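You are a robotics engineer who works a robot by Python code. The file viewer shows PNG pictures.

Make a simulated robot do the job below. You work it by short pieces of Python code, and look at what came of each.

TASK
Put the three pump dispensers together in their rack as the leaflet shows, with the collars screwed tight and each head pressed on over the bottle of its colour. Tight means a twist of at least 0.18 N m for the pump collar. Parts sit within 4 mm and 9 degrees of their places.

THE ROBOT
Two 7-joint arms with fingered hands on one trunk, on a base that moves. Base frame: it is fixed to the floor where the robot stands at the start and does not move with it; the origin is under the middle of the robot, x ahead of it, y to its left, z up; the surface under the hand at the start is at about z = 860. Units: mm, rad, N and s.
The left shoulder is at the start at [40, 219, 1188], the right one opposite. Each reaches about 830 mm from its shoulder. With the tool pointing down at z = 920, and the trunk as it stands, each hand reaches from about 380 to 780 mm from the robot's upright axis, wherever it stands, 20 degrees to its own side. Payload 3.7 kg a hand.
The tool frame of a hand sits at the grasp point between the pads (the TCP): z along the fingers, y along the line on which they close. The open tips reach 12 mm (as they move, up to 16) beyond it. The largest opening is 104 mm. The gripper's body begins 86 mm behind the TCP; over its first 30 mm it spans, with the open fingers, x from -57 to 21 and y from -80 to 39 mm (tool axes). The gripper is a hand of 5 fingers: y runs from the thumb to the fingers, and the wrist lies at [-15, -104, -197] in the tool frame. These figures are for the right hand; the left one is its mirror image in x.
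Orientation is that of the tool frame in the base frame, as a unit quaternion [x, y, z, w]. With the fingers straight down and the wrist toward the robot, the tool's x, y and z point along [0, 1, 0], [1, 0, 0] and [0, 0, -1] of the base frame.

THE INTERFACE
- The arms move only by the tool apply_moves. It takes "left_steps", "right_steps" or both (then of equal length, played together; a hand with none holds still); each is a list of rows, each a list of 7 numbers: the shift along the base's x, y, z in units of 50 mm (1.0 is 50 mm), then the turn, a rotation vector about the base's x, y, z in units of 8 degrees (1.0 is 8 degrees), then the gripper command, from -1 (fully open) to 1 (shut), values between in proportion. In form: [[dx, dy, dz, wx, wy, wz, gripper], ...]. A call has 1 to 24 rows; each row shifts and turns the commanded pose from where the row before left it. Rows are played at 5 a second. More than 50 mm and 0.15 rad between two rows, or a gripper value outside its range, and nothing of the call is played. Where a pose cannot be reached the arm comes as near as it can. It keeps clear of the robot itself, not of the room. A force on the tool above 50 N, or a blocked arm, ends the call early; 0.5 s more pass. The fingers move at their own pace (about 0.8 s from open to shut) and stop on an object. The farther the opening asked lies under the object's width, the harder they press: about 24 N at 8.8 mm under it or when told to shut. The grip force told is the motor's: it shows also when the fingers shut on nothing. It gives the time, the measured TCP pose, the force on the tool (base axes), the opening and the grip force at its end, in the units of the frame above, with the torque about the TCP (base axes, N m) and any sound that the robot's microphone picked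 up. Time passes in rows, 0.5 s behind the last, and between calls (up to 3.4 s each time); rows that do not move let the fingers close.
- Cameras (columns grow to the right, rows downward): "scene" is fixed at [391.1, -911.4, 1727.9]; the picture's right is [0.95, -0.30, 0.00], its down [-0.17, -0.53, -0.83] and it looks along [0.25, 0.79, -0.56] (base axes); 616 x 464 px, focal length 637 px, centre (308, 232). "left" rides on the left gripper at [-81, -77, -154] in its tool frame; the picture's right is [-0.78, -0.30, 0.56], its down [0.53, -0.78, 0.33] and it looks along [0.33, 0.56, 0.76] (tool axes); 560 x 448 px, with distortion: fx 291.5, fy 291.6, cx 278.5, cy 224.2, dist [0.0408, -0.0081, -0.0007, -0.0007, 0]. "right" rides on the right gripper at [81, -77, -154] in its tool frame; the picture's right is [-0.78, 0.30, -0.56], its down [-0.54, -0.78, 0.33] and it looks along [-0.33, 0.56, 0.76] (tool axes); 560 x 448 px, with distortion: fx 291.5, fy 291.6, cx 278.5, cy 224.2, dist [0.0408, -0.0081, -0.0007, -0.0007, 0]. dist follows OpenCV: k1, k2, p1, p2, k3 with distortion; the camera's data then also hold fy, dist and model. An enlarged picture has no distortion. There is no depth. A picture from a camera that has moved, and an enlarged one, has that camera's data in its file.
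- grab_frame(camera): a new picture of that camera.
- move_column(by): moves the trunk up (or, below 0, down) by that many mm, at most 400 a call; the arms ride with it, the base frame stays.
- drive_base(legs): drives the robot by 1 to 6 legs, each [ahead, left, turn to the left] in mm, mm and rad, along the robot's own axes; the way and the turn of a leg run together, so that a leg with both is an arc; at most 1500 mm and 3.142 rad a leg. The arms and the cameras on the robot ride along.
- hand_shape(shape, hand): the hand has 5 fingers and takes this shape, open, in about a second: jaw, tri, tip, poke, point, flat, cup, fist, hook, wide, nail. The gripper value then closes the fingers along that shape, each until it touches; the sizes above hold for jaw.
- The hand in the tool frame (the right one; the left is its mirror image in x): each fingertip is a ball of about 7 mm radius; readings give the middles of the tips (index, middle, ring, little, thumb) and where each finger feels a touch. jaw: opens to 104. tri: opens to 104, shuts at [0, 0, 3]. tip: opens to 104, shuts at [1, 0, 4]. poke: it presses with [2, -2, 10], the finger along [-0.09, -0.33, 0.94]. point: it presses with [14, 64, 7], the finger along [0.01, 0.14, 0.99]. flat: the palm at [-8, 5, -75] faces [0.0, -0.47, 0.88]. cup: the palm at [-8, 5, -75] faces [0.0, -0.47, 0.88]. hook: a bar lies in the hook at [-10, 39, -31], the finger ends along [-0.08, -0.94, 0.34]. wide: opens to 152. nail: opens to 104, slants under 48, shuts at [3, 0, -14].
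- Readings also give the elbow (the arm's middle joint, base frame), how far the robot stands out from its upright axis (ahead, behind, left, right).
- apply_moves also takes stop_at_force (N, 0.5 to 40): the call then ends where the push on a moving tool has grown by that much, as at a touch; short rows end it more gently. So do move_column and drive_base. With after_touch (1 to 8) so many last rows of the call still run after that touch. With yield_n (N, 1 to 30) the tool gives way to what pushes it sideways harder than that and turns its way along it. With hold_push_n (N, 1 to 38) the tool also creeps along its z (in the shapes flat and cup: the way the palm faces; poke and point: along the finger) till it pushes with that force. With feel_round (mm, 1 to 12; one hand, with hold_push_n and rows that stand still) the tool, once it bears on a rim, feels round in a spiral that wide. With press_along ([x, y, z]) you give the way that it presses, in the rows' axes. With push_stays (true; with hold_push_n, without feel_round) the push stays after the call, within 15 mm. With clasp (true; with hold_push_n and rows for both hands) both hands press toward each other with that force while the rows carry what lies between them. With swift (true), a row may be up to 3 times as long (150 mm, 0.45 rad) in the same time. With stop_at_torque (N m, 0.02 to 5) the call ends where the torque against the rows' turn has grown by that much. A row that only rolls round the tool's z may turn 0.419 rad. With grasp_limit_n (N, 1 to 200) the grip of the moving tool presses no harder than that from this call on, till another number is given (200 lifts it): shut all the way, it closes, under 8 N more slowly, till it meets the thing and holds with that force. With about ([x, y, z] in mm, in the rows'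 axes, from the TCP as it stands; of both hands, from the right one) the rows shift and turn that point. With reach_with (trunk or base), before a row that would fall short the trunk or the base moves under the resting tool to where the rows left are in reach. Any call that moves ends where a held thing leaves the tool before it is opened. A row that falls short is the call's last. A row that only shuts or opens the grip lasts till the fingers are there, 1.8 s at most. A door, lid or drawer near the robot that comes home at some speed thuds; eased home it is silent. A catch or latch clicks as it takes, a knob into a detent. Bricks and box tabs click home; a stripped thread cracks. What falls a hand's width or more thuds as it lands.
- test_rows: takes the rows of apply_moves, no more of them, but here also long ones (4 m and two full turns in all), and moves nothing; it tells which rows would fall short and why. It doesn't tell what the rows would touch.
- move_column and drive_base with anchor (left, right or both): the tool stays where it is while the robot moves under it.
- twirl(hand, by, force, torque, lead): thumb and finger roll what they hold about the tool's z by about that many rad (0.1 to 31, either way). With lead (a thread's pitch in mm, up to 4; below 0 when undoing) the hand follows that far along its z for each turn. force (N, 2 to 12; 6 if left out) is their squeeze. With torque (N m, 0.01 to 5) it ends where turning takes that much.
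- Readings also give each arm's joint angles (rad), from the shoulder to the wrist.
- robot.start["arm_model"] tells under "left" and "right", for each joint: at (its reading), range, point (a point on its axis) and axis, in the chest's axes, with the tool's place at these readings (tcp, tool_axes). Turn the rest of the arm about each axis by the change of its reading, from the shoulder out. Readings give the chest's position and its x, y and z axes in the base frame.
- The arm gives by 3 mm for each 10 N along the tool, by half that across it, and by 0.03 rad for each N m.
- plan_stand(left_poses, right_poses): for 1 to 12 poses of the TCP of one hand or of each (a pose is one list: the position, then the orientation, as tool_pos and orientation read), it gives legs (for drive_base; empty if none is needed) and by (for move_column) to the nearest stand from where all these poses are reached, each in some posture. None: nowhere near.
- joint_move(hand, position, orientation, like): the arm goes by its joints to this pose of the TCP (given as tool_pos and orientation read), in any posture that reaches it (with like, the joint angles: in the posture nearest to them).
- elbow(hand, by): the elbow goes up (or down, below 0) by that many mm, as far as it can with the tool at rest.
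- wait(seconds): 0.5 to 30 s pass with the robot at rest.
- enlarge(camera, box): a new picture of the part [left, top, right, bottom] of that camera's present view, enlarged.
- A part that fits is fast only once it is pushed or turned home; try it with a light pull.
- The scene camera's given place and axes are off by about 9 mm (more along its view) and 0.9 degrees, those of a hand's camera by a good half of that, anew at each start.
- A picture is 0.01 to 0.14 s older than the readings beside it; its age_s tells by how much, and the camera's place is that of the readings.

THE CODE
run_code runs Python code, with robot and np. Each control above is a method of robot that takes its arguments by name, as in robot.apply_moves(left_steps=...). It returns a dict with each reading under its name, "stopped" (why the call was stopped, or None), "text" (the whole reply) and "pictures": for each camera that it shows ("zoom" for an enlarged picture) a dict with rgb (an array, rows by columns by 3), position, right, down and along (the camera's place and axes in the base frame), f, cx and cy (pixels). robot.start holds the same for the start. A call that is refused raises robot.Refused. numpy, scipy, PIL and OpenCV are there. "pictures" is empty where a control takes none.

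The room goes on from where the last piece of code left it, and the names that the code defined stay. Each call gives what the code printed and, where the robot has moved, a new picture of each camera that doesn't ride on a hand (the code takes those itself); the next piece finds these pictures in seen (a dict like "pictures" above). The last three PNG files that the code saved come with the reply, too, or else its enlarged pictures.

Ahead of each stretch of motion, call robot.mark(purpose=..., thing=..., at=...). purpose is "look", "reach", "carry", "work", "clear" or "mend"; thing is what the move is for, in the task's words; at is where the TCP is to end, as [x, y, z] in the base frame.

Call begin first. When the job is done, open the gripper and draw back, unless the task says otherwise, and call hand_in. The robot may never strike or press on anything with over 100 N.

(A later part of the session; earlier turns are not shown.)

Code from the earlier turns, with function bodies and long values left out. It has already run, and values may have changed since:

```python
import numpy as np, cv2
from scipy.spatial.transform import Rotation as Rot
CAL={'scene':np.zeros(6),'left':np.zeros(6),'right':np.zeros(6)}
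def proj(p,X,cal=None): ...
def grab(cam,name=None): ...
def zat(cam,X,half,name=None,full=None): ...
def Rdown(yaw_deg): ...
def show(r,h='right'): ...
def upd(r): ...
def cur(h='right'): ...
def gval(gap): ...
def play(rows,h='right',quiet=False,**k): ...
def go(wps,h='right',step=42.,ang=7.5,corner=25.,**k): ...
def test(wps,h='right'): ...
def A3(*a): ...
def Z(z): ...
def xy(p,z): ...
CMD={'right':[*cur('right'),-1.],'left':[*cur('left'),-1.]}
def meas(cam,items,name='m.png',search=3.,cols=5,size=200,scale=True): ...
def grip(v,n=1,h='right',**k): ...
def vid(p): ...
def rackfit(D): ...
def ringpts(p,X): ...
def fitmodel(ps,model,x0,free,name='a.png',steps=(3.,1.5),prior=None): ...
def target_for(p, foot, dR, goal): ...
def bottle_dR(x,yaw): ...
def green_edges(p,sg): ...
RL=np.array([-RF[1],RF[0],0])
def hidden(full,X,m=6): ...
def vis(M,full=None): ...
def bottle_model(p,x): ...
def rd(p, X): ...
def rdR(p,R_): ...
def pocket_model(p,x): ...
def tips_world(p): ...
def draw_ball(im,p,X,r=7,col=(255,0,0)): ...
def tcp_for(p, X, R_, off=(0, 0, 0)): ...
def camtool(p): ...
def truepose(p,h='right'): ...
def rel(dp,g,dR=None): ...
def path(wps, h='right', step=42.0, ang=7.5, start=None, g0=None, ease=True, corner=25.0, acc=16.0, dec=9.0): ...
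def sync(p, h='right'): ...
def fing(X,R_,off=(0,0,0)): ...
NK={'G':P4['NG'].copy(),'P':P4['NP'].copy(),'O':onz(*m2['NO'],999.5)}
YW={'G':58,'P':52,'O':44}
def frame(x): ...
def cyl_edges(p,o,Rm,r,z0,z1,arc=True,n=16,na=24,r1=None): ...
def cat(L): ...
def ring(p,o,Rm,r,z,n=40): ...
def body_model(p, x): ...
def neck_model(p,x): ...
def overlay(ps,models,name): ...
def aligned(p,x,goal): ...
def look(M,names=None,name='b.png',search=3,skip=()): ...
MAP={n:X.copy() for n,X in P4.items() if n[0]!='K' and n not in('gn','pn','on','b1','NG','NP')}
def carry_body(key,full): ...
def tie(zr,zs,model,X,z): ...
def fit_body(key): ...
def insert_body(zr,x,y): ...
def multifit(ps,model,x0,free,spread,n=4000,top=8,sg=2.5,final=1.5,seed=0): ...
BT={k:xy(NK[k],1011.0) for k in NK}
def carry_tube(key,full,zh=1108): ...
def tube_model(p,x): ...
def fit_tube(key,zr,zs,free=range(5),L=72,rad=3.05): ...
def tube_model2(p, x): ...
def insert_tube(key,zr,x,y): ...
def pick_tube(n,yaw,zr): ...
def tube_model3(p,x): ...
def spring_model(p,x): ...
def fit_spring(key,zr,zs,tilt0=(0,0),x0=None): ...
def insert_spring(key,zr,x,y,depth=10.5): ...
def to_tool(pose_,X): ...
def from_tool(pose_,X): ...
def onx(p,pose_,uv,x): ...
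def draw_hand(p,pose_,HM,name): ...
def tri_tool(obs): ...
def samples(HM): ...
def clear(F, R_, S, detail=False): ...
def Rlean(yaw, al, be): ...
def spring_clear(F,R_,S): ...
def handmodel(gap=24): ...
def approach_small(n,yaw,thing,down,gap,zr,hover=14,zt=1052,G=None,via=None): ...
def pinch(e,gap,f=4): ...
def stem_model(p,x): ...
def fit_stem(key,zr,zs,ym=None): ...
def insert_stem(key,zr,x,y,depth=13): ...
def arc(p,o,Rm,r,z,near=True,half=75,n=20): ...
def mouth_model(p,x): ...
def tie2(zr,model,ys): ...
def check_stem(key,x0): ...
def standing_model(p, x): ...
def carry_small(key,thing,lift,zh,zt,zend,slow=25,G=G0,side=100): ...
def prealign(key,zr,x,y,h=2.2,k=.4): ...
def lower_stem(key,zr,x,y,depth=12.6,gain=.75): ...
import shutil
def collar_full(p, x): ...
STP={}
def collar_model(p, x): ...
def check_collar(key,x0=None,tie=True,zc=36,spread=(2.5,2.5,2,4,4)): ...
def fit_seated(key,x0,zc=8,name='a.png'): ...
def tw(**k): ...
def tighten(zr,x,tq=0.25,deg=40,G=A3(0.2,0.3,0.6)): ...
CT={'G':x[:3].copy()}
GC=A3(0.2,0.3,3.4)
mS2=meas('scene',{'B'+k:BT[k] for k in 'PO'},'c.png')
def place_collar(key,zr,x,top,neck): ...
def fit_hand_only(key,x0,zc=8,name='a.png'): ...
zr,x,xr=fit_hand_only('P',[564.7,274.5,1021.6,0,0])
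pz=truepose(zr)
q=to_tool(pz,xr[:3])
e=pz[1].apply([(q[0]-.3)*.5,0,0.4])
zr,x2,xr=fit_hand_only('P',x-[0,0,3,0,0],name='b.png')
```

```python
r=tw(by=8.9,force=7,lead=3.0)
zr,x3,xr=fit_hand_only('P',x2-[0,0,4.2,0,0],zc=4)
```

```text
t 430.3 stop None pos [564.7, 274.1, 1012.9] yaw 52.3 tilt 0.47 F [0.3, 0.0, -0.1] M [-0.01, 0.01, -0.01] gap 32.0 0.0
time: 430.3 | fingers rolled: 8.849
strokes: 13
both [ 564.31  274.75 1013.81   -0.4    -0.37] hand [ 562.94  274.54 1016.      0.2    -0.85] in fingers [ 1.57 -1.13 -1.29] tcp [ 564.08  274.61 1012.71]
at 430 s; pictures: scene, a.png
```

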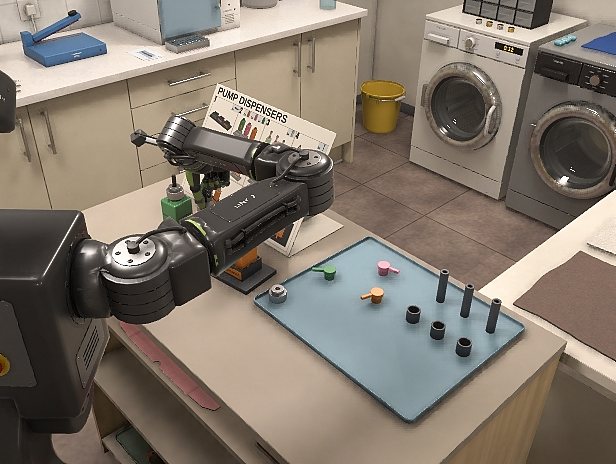

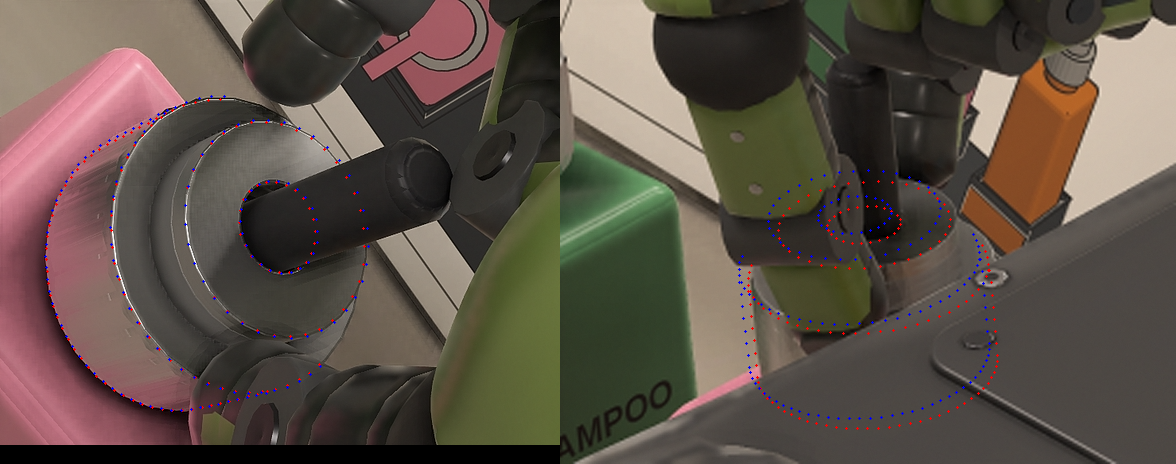

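```python
CT['P']=x3[:3].copy()
robot.mark(purpose='clear',thing='pump collar',at=list(cur()[0]+Z(60)))
CMD['right'][2]=gval(36)
e=approach_small('cA',28,'pump collar',2.5,38,zr,G=GC,zt=1076,hover=16,via=xy(BT['O'],1072)-55*RL)
mS2=meas('scene',{'BO':BT['O']},'c.png');print(fitmodel([mS2['BO'][0]],mouth_model,BT['O'],(0,1),name=None),BT['O'])
pinch(e,38,6);MAP.pop('cA')
sync(grab('right'));T,Rt=CMD['right'][:2];Rk=Rdown(YW['O']);H=xy(fing(BT['O'],Rk,GC),1073)
robot.mark(purpose='carry',thing='pump collar',at=list(xy(H,1020)))
r=go([(xy(T,1040),Rdown(36),1,35),(xy(T*.6+H*.4,1090),Rdown(45),1),(xy(H,1090),Rk,1),(H,Rk,1,9)],corner=20);print(r['right_touch'])
zr,x,y=check_collar('O');print(CMD['right'][0],STP['O'],NK['O'])
```

```text
t 433.8 stop None pos [672.3, 82.0, 911.5] yaw 28.2 tilt 0.26 F [0.2, 0.7, -0.5] M [-0.01, 0.02, 0.03] gap 40.3 0.0
view corr [-0.4   0.1  -0.28] [0.   0.01 0.  ] res {'cA': 0.05}
err [ 0.68 -0.85  1.31] seen [ 0.06 -0.02  0.  ]
t 435.0 stop None pos [672.2, 82.2, 892.3] yaw 27.7 tilt 0.36 F [-0.6, -0.1, -0.2] M [0.01, -0.01, 0.04] gap 39.8 0.1
view corr [ 0.77 -1.27  0.73] [ 0.06 -0.04 -0.04] res {'cA': 0.06, 'ph': 0.24, 'v1': 0.14}
in fingers [ 0.49 -0.05  3.55] e [-0.44  0.09 -0.15] [[0.1, 25.8, 4.5], [-8.1, -4.3, -47.3], [-24.8, -6.7, -55.1], [-35.8, -8.2, -61.5], [0.2, -27.5, 3.1]]
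[ 612.81  192.04 1011.  ] [ 622.17  190.88 1011.  ]
t 436.5 stop None pos [672.3, 82.3, 892.3] yaw 27.7 tilt 0.36 F [0.3, 0.3, 0.3] M [0.01, -0.05, -0.04] gap 21.8 5.6
[[-0.1, 13.9, 4.2], None, None, None, [-0.3, -13.2, 3.3]] [[-0.2, 16.2, 4.8], [-7.8, -4.0, -52.0], [-24.8, -6.5, -59.9], [-34.9, -8.1, -65.4], [-0.5, -17.9, 2.7]]
t 439.5 stop None pos [621.2, 188.5, 1074.4] yaw 52.3 tilt 0.16 F [-0.3, 0.5, -0.6] M [0.04, 0.0, -0.01] gap 21.7 6.1
[[-0.1, 13.4, 3.9], None, None, None, [-0.5, -11.5, 3.0]]
tie [ 622.17  190.88 1011.  ] [-0.19 -0.51  0.  ]
[ 622.2   188.24 1074.76]
collar [ 622.87  188.41 1075.03   -1.      1.24] off [ 0.7  -2.47 64.03] in fingers [0.28 0.14 1.72]
[ 621.34  190.64 1073.  ] [ 622.21  190.74 1043.2 ] [621.06 191.19 999.5 ]
at 439 s; pictures: scene, b.png, c.png, a.png
```

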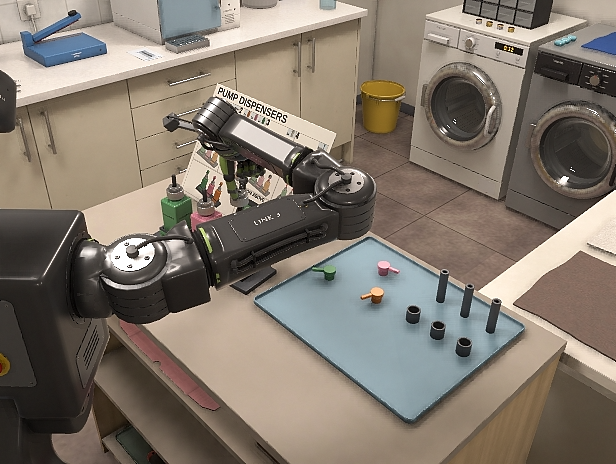

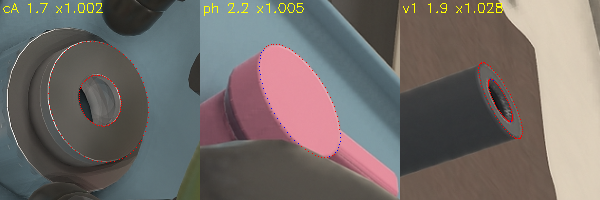

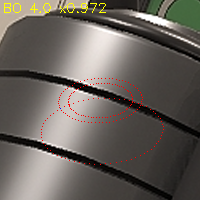

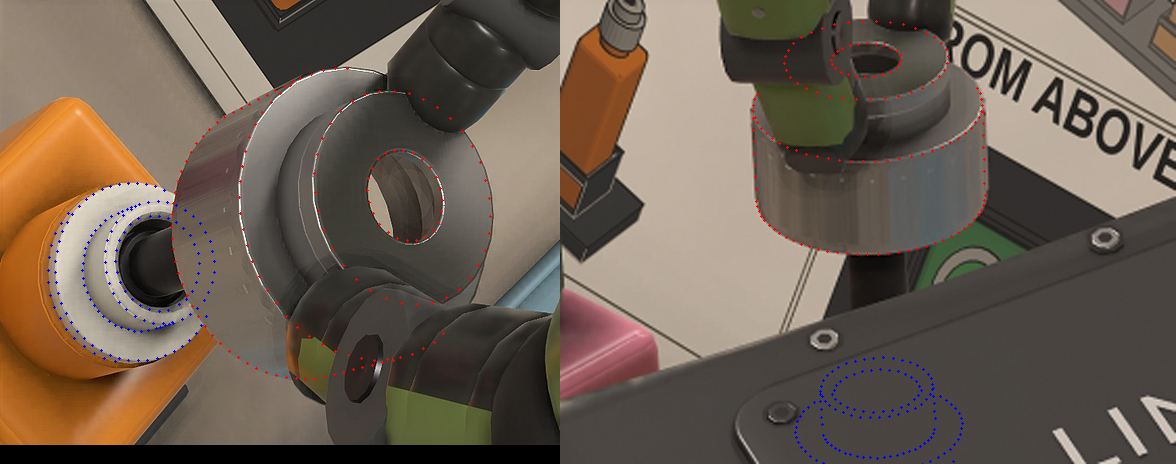

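```python
zr=place_collar('O',zr,x,A3(622.2,190.8,0),A3(621.6,190.9,0))
```

```text
[ 621.54  190.63 1052.71]
t 440.7 stop None pos [622.3, 190.3, 1052.3] yaw 52.3 tilt 0.73 F [0.2, -0.1, -0.3] M [0.0, -0.03, 0.0] gap 21.7 5.8
tie [ 622.17  190.88 1011.  ] [ 0.66 -0.72  0.  ]
[ 621.65  191.1  1052.84]
collar [ 622.07  191.22 1053.45   -0.68    0.52] off [-0.1   0.33 42.45] in fingers [ 0.44 -0.04  1.39]
to stem [-0.13  0.42]
t 443.7 stop stopped in row 11 (right hand): the force on the tool changed by as much as was asked; the commanded pose now lies on the row's line, as far along as the tool got pos [622.3, 190.8, 1020.6] yaw 52.3 tilt 1.38 F [-1.0, 0.0, 2.1] M [-0.01, 0.01, 0.02] gap 21.8 5.9
[[-0.1, 12.6, 4.0], None, None, None, [-0.3, -12.8, 3.5]]
[ 621.05  191.52 1020.8 ]
at 444 s; pictures: scene, b.png, a.png, c.png
```

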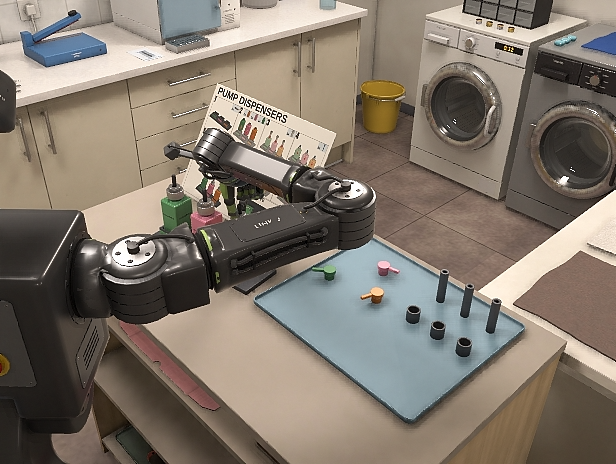

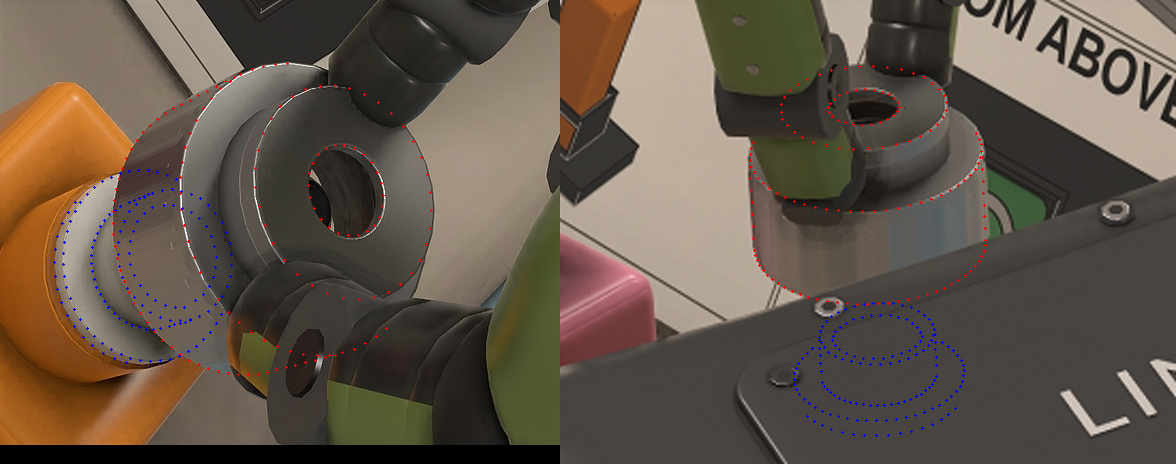

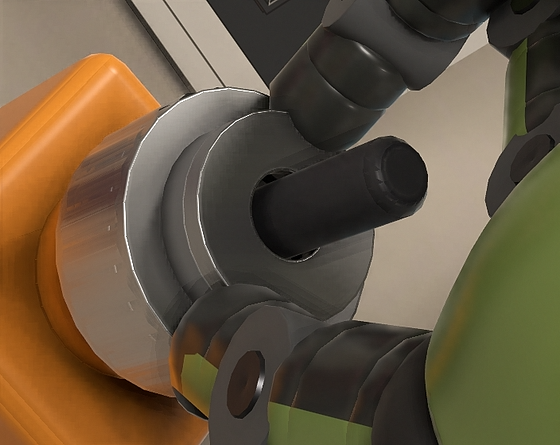

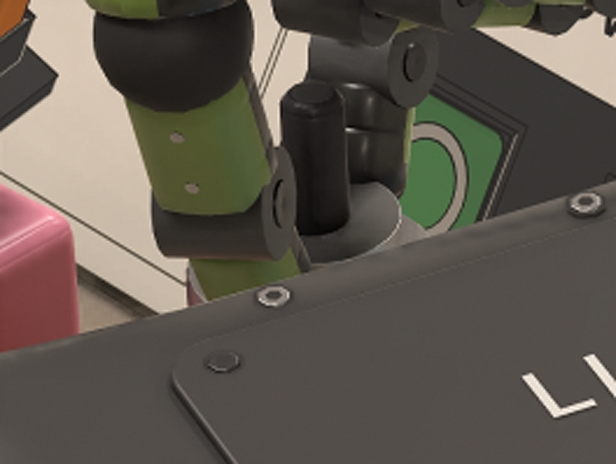

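```python
robot.mark(purpose='work',thing='pump collar',at=[622,191,1013])
def stem_over(key,x0,name):
    zr=zat('right',BT[key]+Z(10),54);CAL[vid(zr)]=np.zeros(6)
    xc=multifit([zr],collar_model,x0,(0,1,3,4),[2.5,2.5,2,2],n=800,top=4)
    def mdl(p,z):
        o=np.array(z[:3]);return cat([cyl_edges(p,o,Rot.identity(),4.68,-18,-4,arc=False,n=16),ring(p,o,Rot.identity(),3.25,0,20)])
    xs=multifit([zr],mdl,[xc[0],xc[1],1043.2],(0,1),[3,3],n=500,top=4)
    overlay([zr],[(collar_model,xc),(mdl,xs)],name);print('collar',xc,'stem top',xs,'apparent shift',xs[:2]-xc[:2],'fingers',to_tool(truepose(zr),xc[:3]));return zr,xc
zr,xc=stem_over('O',[622,191,1021.6,0,0],'a.png')
r=tw(by=2*np.pi,force=7,lead=3.0)
zr,xc=stem_over('O',[622,191,1018.6,0,0],'b.png');zat('scene',BT['O']+Z(8),22,'c.png')
```

```text
collar [ 621.48  191.68 1021.6    -0.69    1.25] stem top [ 622.6   191.62 1043.2 ] apparent shift [ 1.12 -0.07] fingers [0.46 0.01 1.21]
t 464.2 stop None pos [621.6, 190.6, 1017.2] yaw 52.3 tilt 1.38 F [-0.3, 0.8, -0.6] M [0.02, 0.01, 0.0] gap 29.1 0.0
time: 464.2 | fingers rolled: 6.37
strokes: 10
collar [ 619.89  191.27 1018.6     0.1     0.95] stem top [ 620.18  191.09 1043.2 ] apparent shift [ 0.29 -0.18] fingers [ 1.71 -2.12  1.06]
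at 464 s; pictures: scene, a.png, b.png, c.png
```

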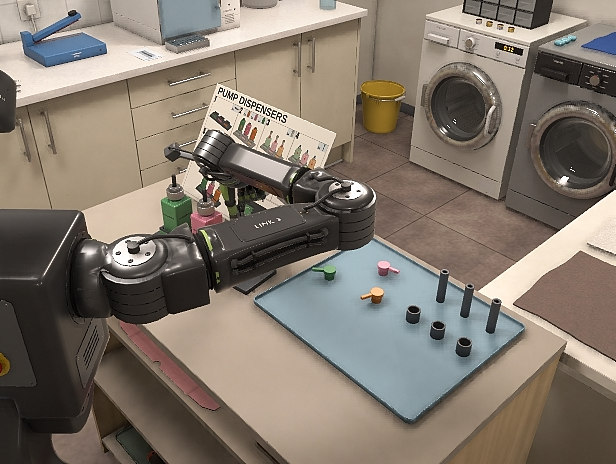

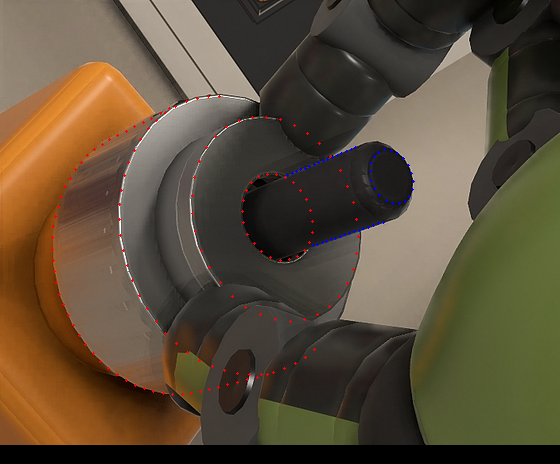

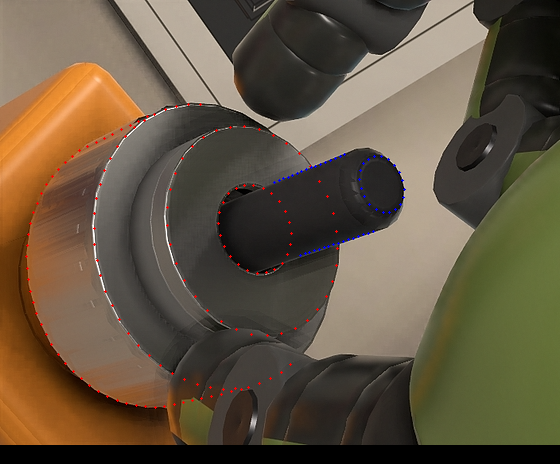

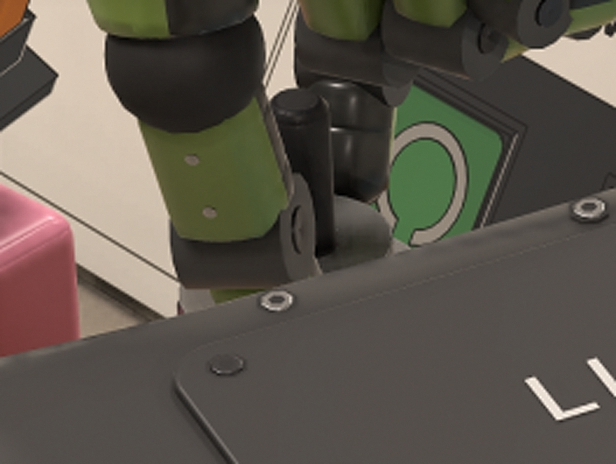

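```python
pz=truepose(zr);e=pz[1].apply([1.0,-1.4,0.3]);CMD['right'][2]=gval(30)
r=play([rel(e,gval(30))])
r=tw(by=8.8,force=7,lead=3.0)
zr,xc=stem_over('O',[620.5,191,1014.3,0,0],'b.png');zat('scene',BT['O']+Z(8),22,'c.png')
```

```text
t 464.7 stop None pos [619.8, 191.5, 1016.6] yaw 52.3 tilt 1.38 F [0.1, 0.4, -0.4] M [0.03, -0.03, 0.01] gap 29.7 0.0
t 495.9 stop None pos [620.8, 191.4, 1012.5] yaw 52.1 tilt 1.40 F [0.0, -0.4, -1.2] M [0.02, -0.02, -0.01] gap 27.6 0.0
time: 495.9 | fingers rolled: 8.796
strokes: 14
collar [ 620.03  190.8  1014.3    -0.24    0.86] stem top [ 620.24  190.47 1043.2 ] apparent shift [ 0.21 -0.33] fingers [1.13 0.34 0.61]
at 496 s; pictures: scene, b.png, c.png
```

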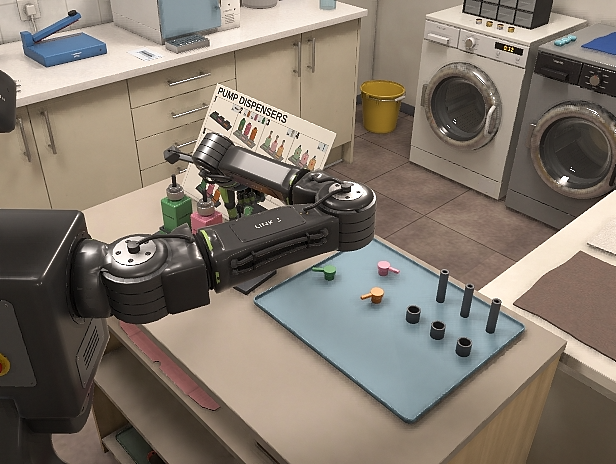

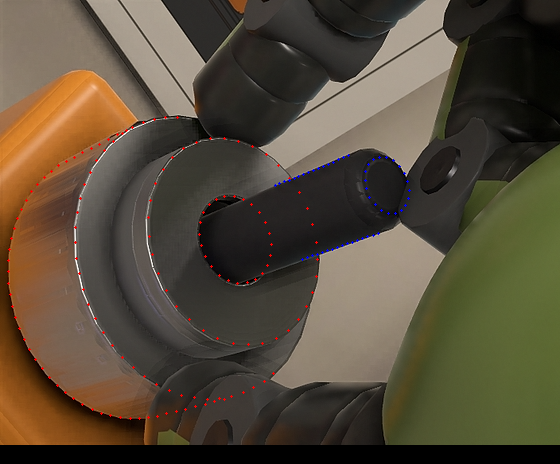

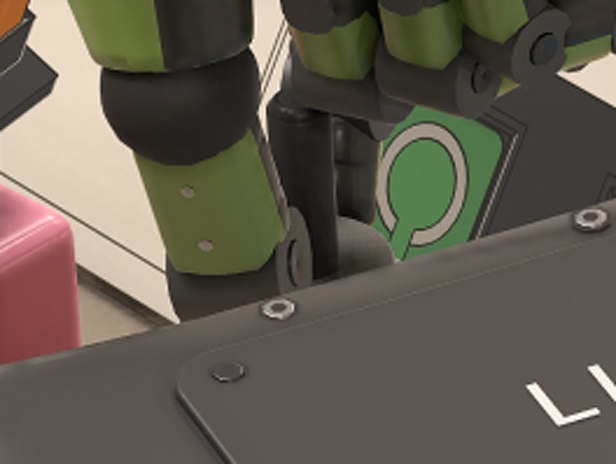

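```python
CT['O']=xy(xc,1014.2)
sync(zr);T,Rt=CMD['right'][:2];CMD['right'][2]=gval(30);GT=A3(0.2,0.2,3.6)
for yw in (80,72):
    Rk=Rdown(yw);test([(T+Z(20),Rt,0),(xy(T,1058),Rk,0),(xy(T,999),Rk,0),(xy(T,999),Rdown(10),0)])
```

```text
every row is in reach
right fingertips at the last pose, as now bent (base frame): [[640.0, 198.0, 996.0], [618.0, 182.0, 1049.0], [617.0, 164.0, 1057.0], [618.0, 153.0, 1063.0], [599.0, 182.0, 997.0]]
every row is in reach
right fingertips at the last pose, as now bent (base frame): [[640.0, 198.0, 996.0], [618.0, 182.0, 1049.0], [617.0, 164.0, 1057.0], [618.0, 153.0, 1063.0], [599.0, 182.0, 997.0]]
at 496 s; pictures: scene
```

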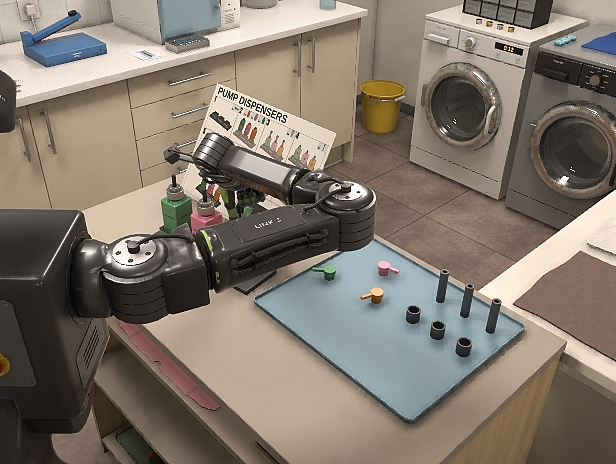

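```python
import inspect
GT=A3(0.2,0.2,3.6)
T,Rt=CMD['right'][:2]
R80=Rdown(80)
robot.mark(purpose='reach',thing='orange bottle pump collar',at=list(xy(fing(A3(*CT['O']),R80,GT),999)))
H=xy(fing(A3(*CT['O']),R80,GT),1058)
r=go([(T+Z(20),Rt,gval(34),20),(H,R80,gval(50))],corner=10)
r=upd(robot.hand_shape(shape='tri',hand='right'));CMD['right'][2]=-1;show(r);print(r['right_fingertips'],r['right_joint angles'])
p=grab('right','a.png');zs=zat('scene',A3(*CT['P']),130,'b.png')
```

```text
t 497.9 stop None pos [619.7, 191.7, 1060.2] yaw 80.1 tilt 0.11 F [-0.6, 0.2, -0.1] M [-0.03, 0.02, 0.01] gap 48.9 0.1
t 498.8 stop None pos [619.7, 191.5, 1060.1] yaw 80.0 tilt 0.11 F [0.3, -0.5, -0.7] M [0.0, -0.02, -0.02] gap 93.7 0.1
[[8.8, 57.5, 3.4], [-8.2, 55.0, 3.7], [-24.9, -6.8, -54.6], [-36.0, -8.2, -62.1], [0.2, -60.5, 1.3]] [1.744, 1.253, -1.548, 1.991, -1.819, 1.185, -2.496]
at 499 s; pictures: scene, a.png, b.png
```

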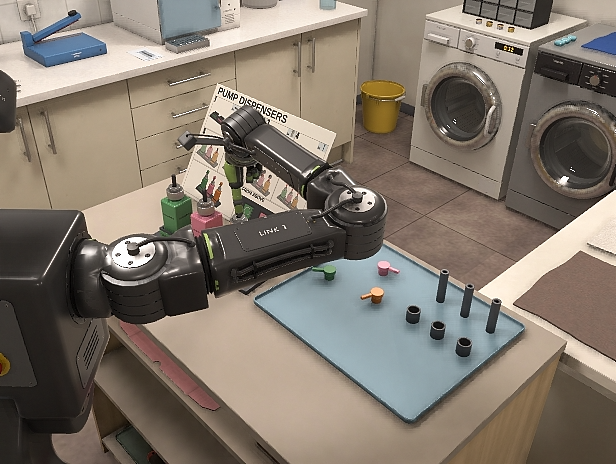

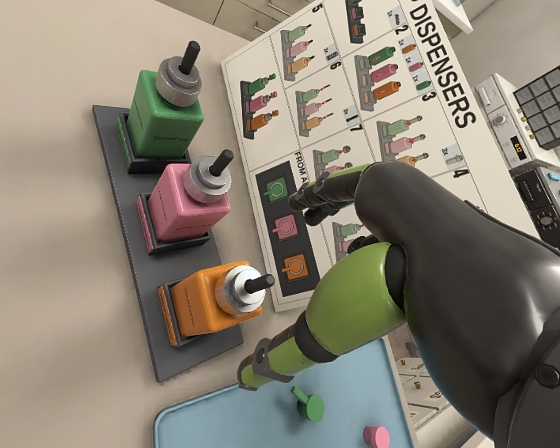

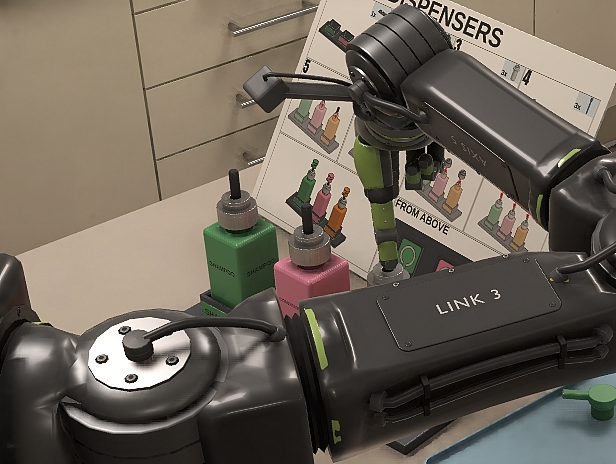

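```python
sync(p)
def skirt_T(key,R_,z=997.5): return fing(xy(A3(*CT[key]),z),R_,GT)
T=skirt_T('O',R80);print(T,CMD['right'][0])
r=go([(T+Z(12),R80,gval(52),16)],corner=4);print(r['right_fingertips'])
zr,x,xr=fit_hand_only('O',np.r_[CT['O'],0,0])
```

```text
[619.43 190.3  999.1 ] [ 619.02  191.9  1060.58]
t 500.5 stop None pos [619.6, 190.2, 1009.6] yaw 80.0 tilt 0.23 F [0.1, -0.2, -0.2] M [0.01, 0.03, 0.0] gap 55.7 0.1
[[9.3, 32.9, 3.8], [-8.5, 33.5, 3.1], [-24.9, -6.8, -54.6], [-36.0, -8.2, -62.1], [1.1, -36.0, 3.3]]
both [ 619.28  191.57 1013.51   -0.94    1.94] hand [ 619.07  191.45 1013.74   -0.78    1.49] in fingers [ 0.18  1.83 -2.05] tcp [ 618.14  189.34 1009.69]
at 500 s; pictures: scene, a.png
```

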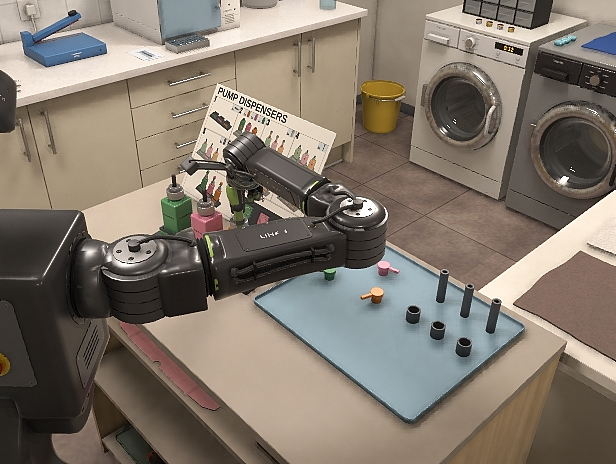

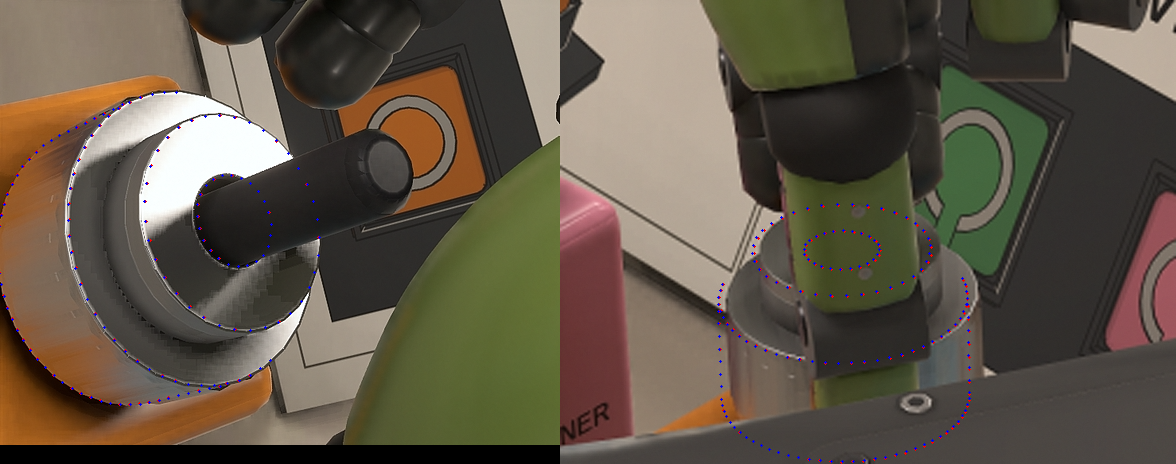

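```python
def skirt_grip(xr,zr,f=24,k=1.0):
    pz=truepose(zr);q=to_tool(pz,A3(*xr[:3])-Z(16.5));e=pz[1].apply(q-GT);e[:2]*=k;print('e',e)
    assert np.linalg.norm(e[:2])<4 and -16<e[2]<0
    r=play([rel(e*[.6,.6,.6],gval(48)),rel(e*[.4,.4,.4],gval(44)),rel((0,0,0),1),rel((0,0,0),1),rel((0,0,0),1)],grasp_limit_n=f)
    print(r.get('right_touch'),r['right_fingertips']);return r
r=skirt_grip(xr,zr)
zr,x,xr=fit_hand_only('O',np.r_[CT['O'],0,0])
```

```text
e [  0.33   1.6  -10.85]
t 503.1 stop None pos [620.5, 191.3, 999.8] yaw 80.0 tilt 0.11 F [0.1, 1.0, -0.1] M [0.04, 0.0, 0.03] gap 26.6 17.0
[[8.3, 17.5, 3.8], [-6.6, 17.5, 3.5], None, None, [1.0, -17.8, 2.4]] [[8.8, 21.2, 4.8], [-9.9, 21.7, 4.1], [-24.8, -5.8, -64.2], [-36.3, -6.6, -69.4], [-0.7, -23.1, 3.1]]
both [ 620.07  189.39 1014.85    0.83    0.21] hand [ 619.76  189.19 1015.32    0.72    0.08] in fingers [  0.05  -0.71 -14.17] tcp [619.12 189.63 999.15]
at 503 s; pictures: scene, a.png
```

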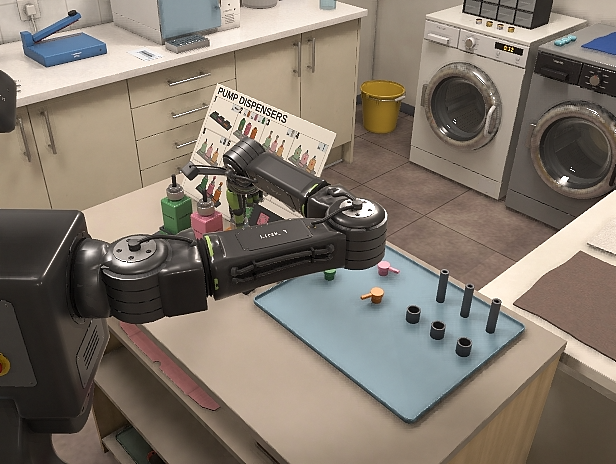

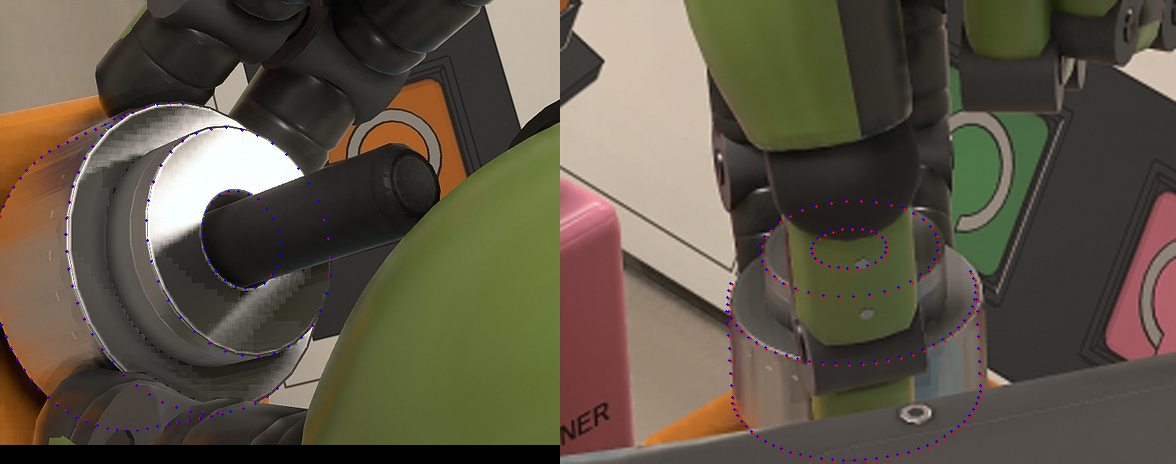

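```python
def mz(n=1):
    r=upd(robot.wait(seconds=0.5));return r
def turn(deg,n,tq):
    rows=[[0,0,-3*deg/360/50,0,0,-deg/8,1]]*n
    r=play(rows,stop_at_torque=tq,about=list(CMD['right'][1].apply([0.8,0.6,0])))
    t=r['text'];print('touch',r.get('right_touch'),'J',r['right_joint angles'],'|',t[:t.find('left_tool_pos')].strip()[:300],'|',t[t.find('chest axes'):].split('\n',1)[1][:300]);return r
p0=grab('right','b.png')
robot.mark(purpose='work',thing='orange bottle pump collar',at=[620,191,999.5])
r=turn(2.5,10,0.25)
p=grab('right','a.png')
```

```text
t 505.2 stop stopped in row 6 (right hand): the torque grew by the amount asked; the commanded pose is now the measured one pos [619.3, 191.3, 998.1] yaw 67.3 tilt 0.16 F [-0.8, 1.5, 0.3] M [0.02, 0.02, 0.31] gap 25.5 24.1
touch [[7.4, 16.0, 4.1], [-8.0, 16.3, 3.9], None, None, [-1.9, -18.2, 1.8]] J [1.639, 1.227, -1.634, 2.063, -2.093, 1.183, -2.126] | time: 505.2 | stopped in row 6 (right hand): the torque grew by the amount asked; the commanded pose is now the measured one
at 505 s; pictures: scene, b.png, a.png
```

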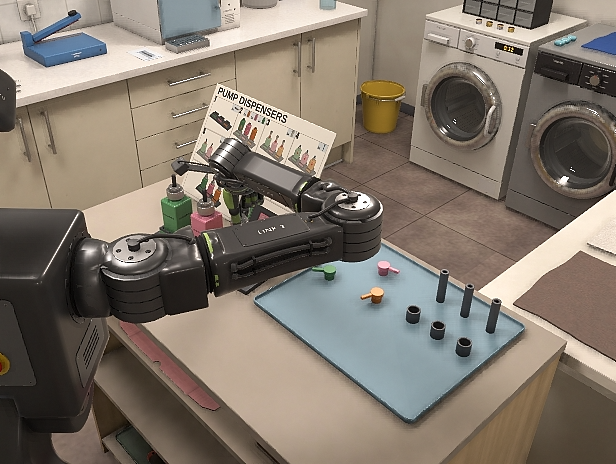

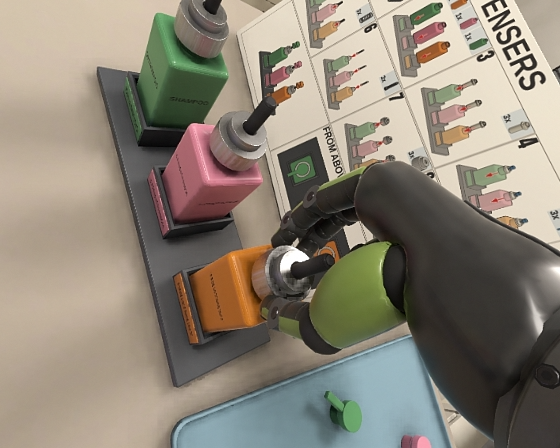

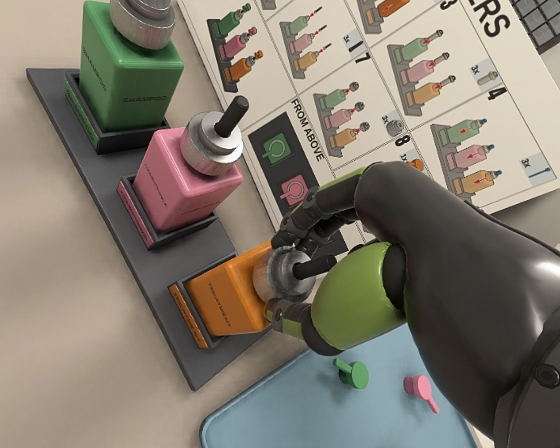

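```python
r=upd(robot.wait(seconds=0.5));show(r);print(r['text'])
p=grab('right')
from PIL import Image
def dots(p,pts,name,sc=2):
    im=cv2.resize(p['rgb'].copy(),None,fx=sc,fy=sc,interpolation=cv2.INTER_CUBIC)
    for X in pts:
        u=np.array(proj(p,A3(*X))).ravel();cv2.circle(im,(int(round((u[0]+.5)*sc-.5)),int(round((u[1]+.5)*sc-.5))),3,(255,0,0),-1)
    Image.fromarray(im).save(name)
dots(p,[xy(A3(*CT[k]),1043.2) for k in 'GPO']+[CT[k] for k in 'GPO'],'a.png')
```

```text
t 505.7 stop None pos [619.7, 191.2, 998.1] yaw 67.4 tilt 0.26 F [-0.1, 0.3, 0.7] M [0.03, 0.02, 0.31] gap 25.4 23.7
time: 505.7
left_tool_pos: [133.7, 349.4, 1173.4]
left_orientation: [0.162, 0.987, -0.001, 0.0]
left_contact_force: [-0.5, 0.2, -0.6]
left_mean force: [0.0, -0.26, -0.34]
left_moment: [0.02, -0.03, 0.0]
left_finger_gap: 103.8
left_gripper_force: 0.0
left_shape: jaw
left_fingertips: [[-5.7, 57.9, 3.1], [10.4, 58.7, 3.2], [28.0, 60.2, 0.4], [43.2, 56.6, -18.6], [0.3, -58.1, 1.8]]
left_joint angles: [1.522, 0.794, -0.86, 1.936, 1.18, -1.881, 0.908]
left_elbow: [-146.6, 226.5, 1194.5]
right_tool_pos: [619.7, 191.2, 998.1]
right_orientation: [0.196, 0.981, -0.001, 0.002]
right_contact_force: [-0.1, 0.3, 0.7]
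right_mean force: [-0.07, 1.39, 0.72]
right_moment: [0.03, 0.02, 0.31]
right_finger_gap: 25.4
right_gripper_force: 23.7
right_shape: tri
right_fingertips: [[9.0, 20.6, 4.6], [-8.8, 20.5, 4.1], [-25.1, -3.1, -65.5], [-37.0, -6.1, -69.9], [-2.3, -22.9, 1.2]]
right_touch: [[8.0, 16.4, 4.2], [-8.2, 17.5, 4.8], -, -, [-1.4, -18.2, 2.2]]
right_joint angles: [1.639, 1.227, -1.634, 2.061, -2.091, 1.182, -2.128]
right_elbow: [718.4, -180.7, 1201.1]
trunk travel left (down, up): [-429.0, 42.0]
robot x, y, heading: [177.9, -172.7, 1.241]
stands out: [557.0, 323.0, 512.0, 579.0]
chest position: [180.8, -169.7, 1190.8]
chest axes: [[0.3185, 0.9479, -0.0022], [-0.9479, 0.3185, 0.0004], [0.0011, 0.002, 1.0]]
at 506 s; pictures: scene, a.png
```

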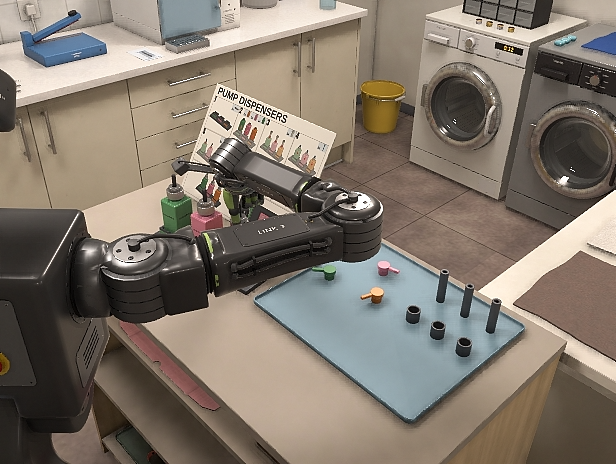

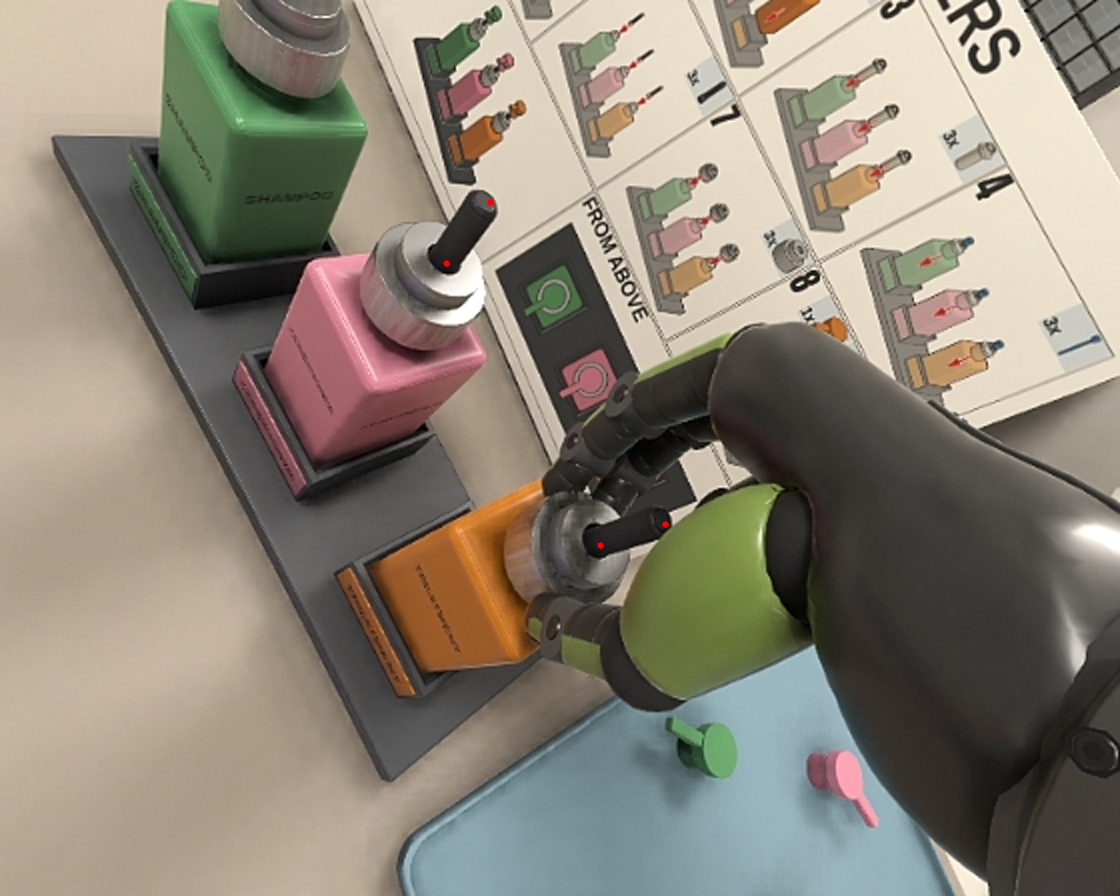

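```python
TQ={'O':0.31}
def next_collar(key,yaw,name):
    sync(grab('right'));T,Rt=CMD['right'][:2];Rk=Rdown(yaw);Tk=skirt_T(key,Rk)
    wps=[(T+Z(14),Rt,gval(54),14),(xy(T,1064),Rt,gval(54)),(xy(Tk,1064),Rk,gval(54)),(Tk+Z(12),Rk,gval(52),18)]
    print(test(wps+[(Tk,Rk,1),(Tk,Rdown(yaw-50),1)]))
    return wps
wps=next_collar('P',72,'pink')
```

```text
every row is in reach
right fingertips at the last pose, as now bent (base frame): [[581.0, 289.0, 996.0], [588.0, 272.0, 996.0], [571.0, 248.0, 1065.0], [573.0, 237.0, 1070.0], [545.0, 263.0, 998.0]]
None
at 506 s; pictures: scene
```

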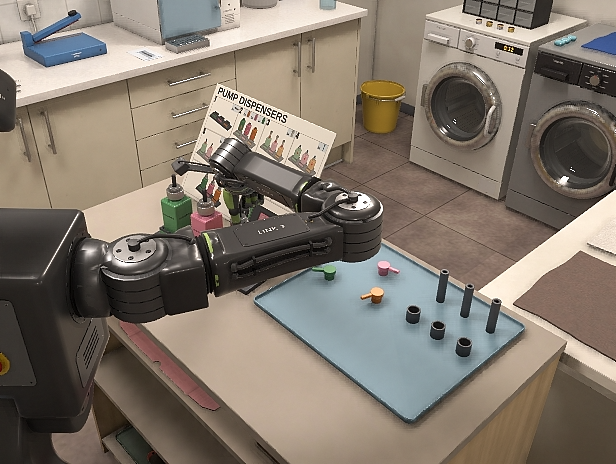

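```python
robot.mark(purpose='clear',thing='orange bottle pump collar',at=list(xy(CMD['right'][0],1064)))
r=grip(gval(54));print(r.get('right_touch'))
robot.mark(purpose='reach',thing='pink bottle pump collar',at=list(skirt_T('P',Rdown(72))))
r=go(wps,corner=10);print(r['right_fingertips'],r.get('right_touch'))
zr,x,xr=fit_hand_only('P',np.r_[CT['P'],0,0])
```

```text
t 507.2 stop None pos [619.7, 191.0, 997.9] yaw 66.8 tilt 0.16 F [-0.2, -0.1, 0.8] M [0.01, 0.04, 0.01] gap 53.3 0.0
None
t 510.4 stop None pos [567.3, 273.5, 1012.6] yaw 71.6 tilt 0.23 F [0.4, 0.4, 0.4] M [0.0, 0.04, 0.0] gap 52.7 0.0
[[7.9, 33.1, 4.2], [-9.1, 34.0, 3.5], [-24.6, -7.0, -54.6], [-35.9, -8.4, -61.5], [0.5, -34.0, 3.6]] None
both [ 564.04  274.09 1013.83   -0.1     0.1 ] hand [ 563.82  273.97 1014.21   -0.04    0.06] in fingers [ 2.23  0.59 -0.  ] tcp [ 564.96  272.53 1012.22]
at 510 s; pictures: scene, a.png
```

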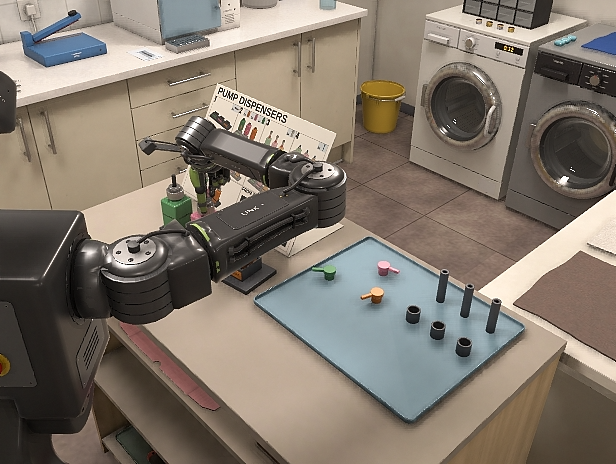

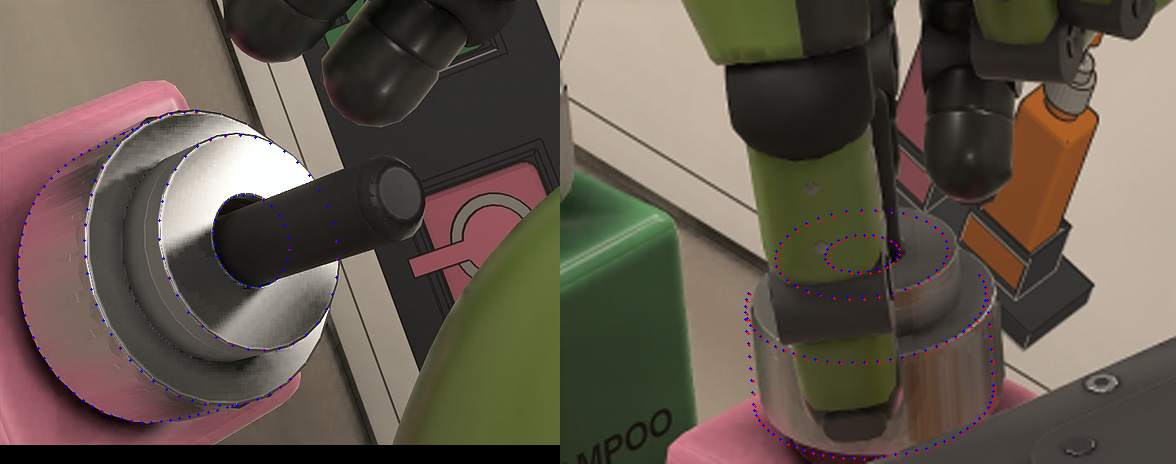

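```python
r=skirt_grip(xr,zr,k=0.7)
zr,x,xr=fit_hand_only('P',np.r_[CT['P'],0,0])
```

```text
e [ -1.27   0.73 -12.91]
t 513.0 stop None pos [566.4, 273.8, 999.9] yaw 71.7 tilt 0.26 F [0.6, 0.9, -0.2] M [0.11, -0.04, 0.04] gap 27.6 22.5
[[7.6, 17.6, 3.1], [-7.5, 13.5, 5.7], None, None, [0.7, -19.0, 1.1]] [[7.5, 20.9, 3.6], [-8.7, 18.8, 5.3], [-25.2, -6.0, -64.2], [-35.9, -6.4, -68.1], [-0.2, -23.1, 2.6]]
both [ 561.43  274.97 1014.8     0.18   -1.6 ] hand [ 560.98  274.79 1015.46    0.1    -1.66] in fingers [  4.04  -1.44 -13.88] tcp [564.55 274.75 999.59]
at 513 s; pictures: scene, a.png
```

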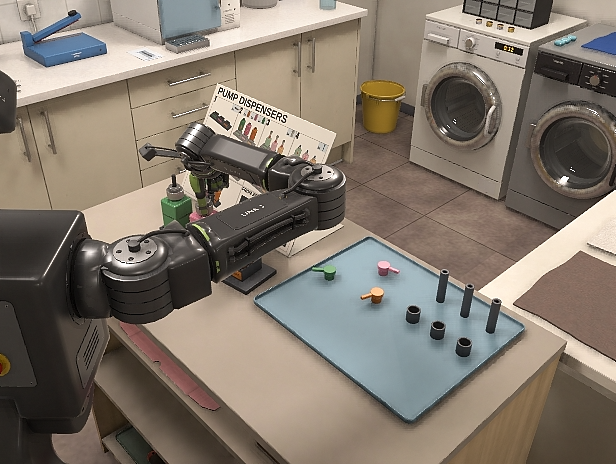

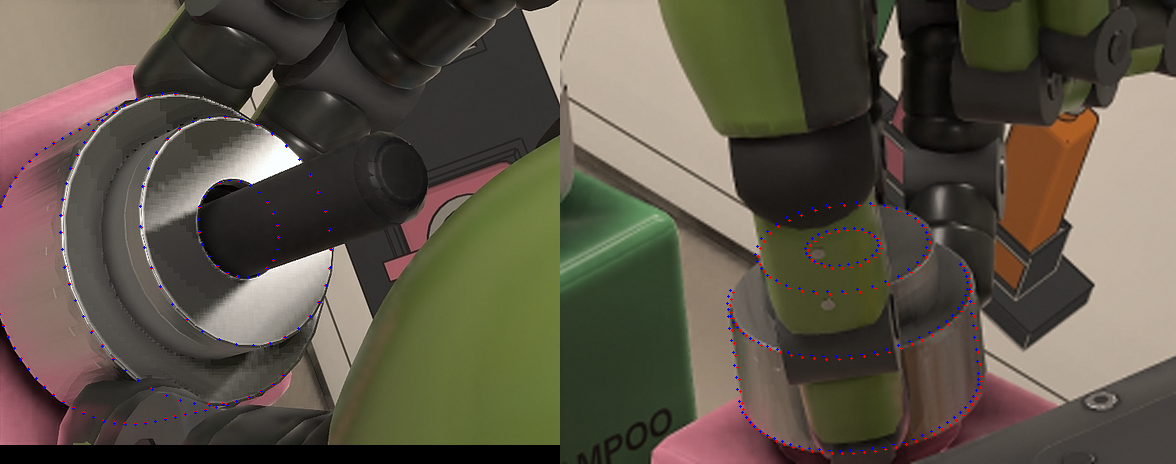

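```python
robot.mark(purpose='mend',thing='pink bottle pump collar',at=list(skirt_T('P',Rdown(72))))
e=CMD['right'][1].apply([1.9,0,0])
r=play([rel((0,0,0),gval(38)),rel(e,gval(44)),rel((0,0,0),gval(44))]);print(r['right_fingertips'],r.get('right_touch'))
zr,x,xr=fit_hand_only('P',np.r_[CT['P'],0,0])
```

```text
t 514.7 stop None pos [562.4, 275.7, 999.0] yaw 71.6 tilt 0.23 F [-0.2, 0.1, 0.3] M [0.01, 0.01, -0.02] gap 44.7 0.1
[[8.9, 28.8, 2.9], [-9.0, 29.4, 2.9], [-23.9, -7.7, -56.3], [-36.2, -8.4, -64.1], [0.1, -29.5, 2.5]] None
both [ 565.1   273.79 1014.59   -0.35    0.17] hand [ 564.29  273.31 1015.9     0.13   -0.24] in fingers [ -1.45  -0.25 -13.15] tcp [ 562.25  273.81 1000.74]
at 515 s; pictures: scene, a.png
```

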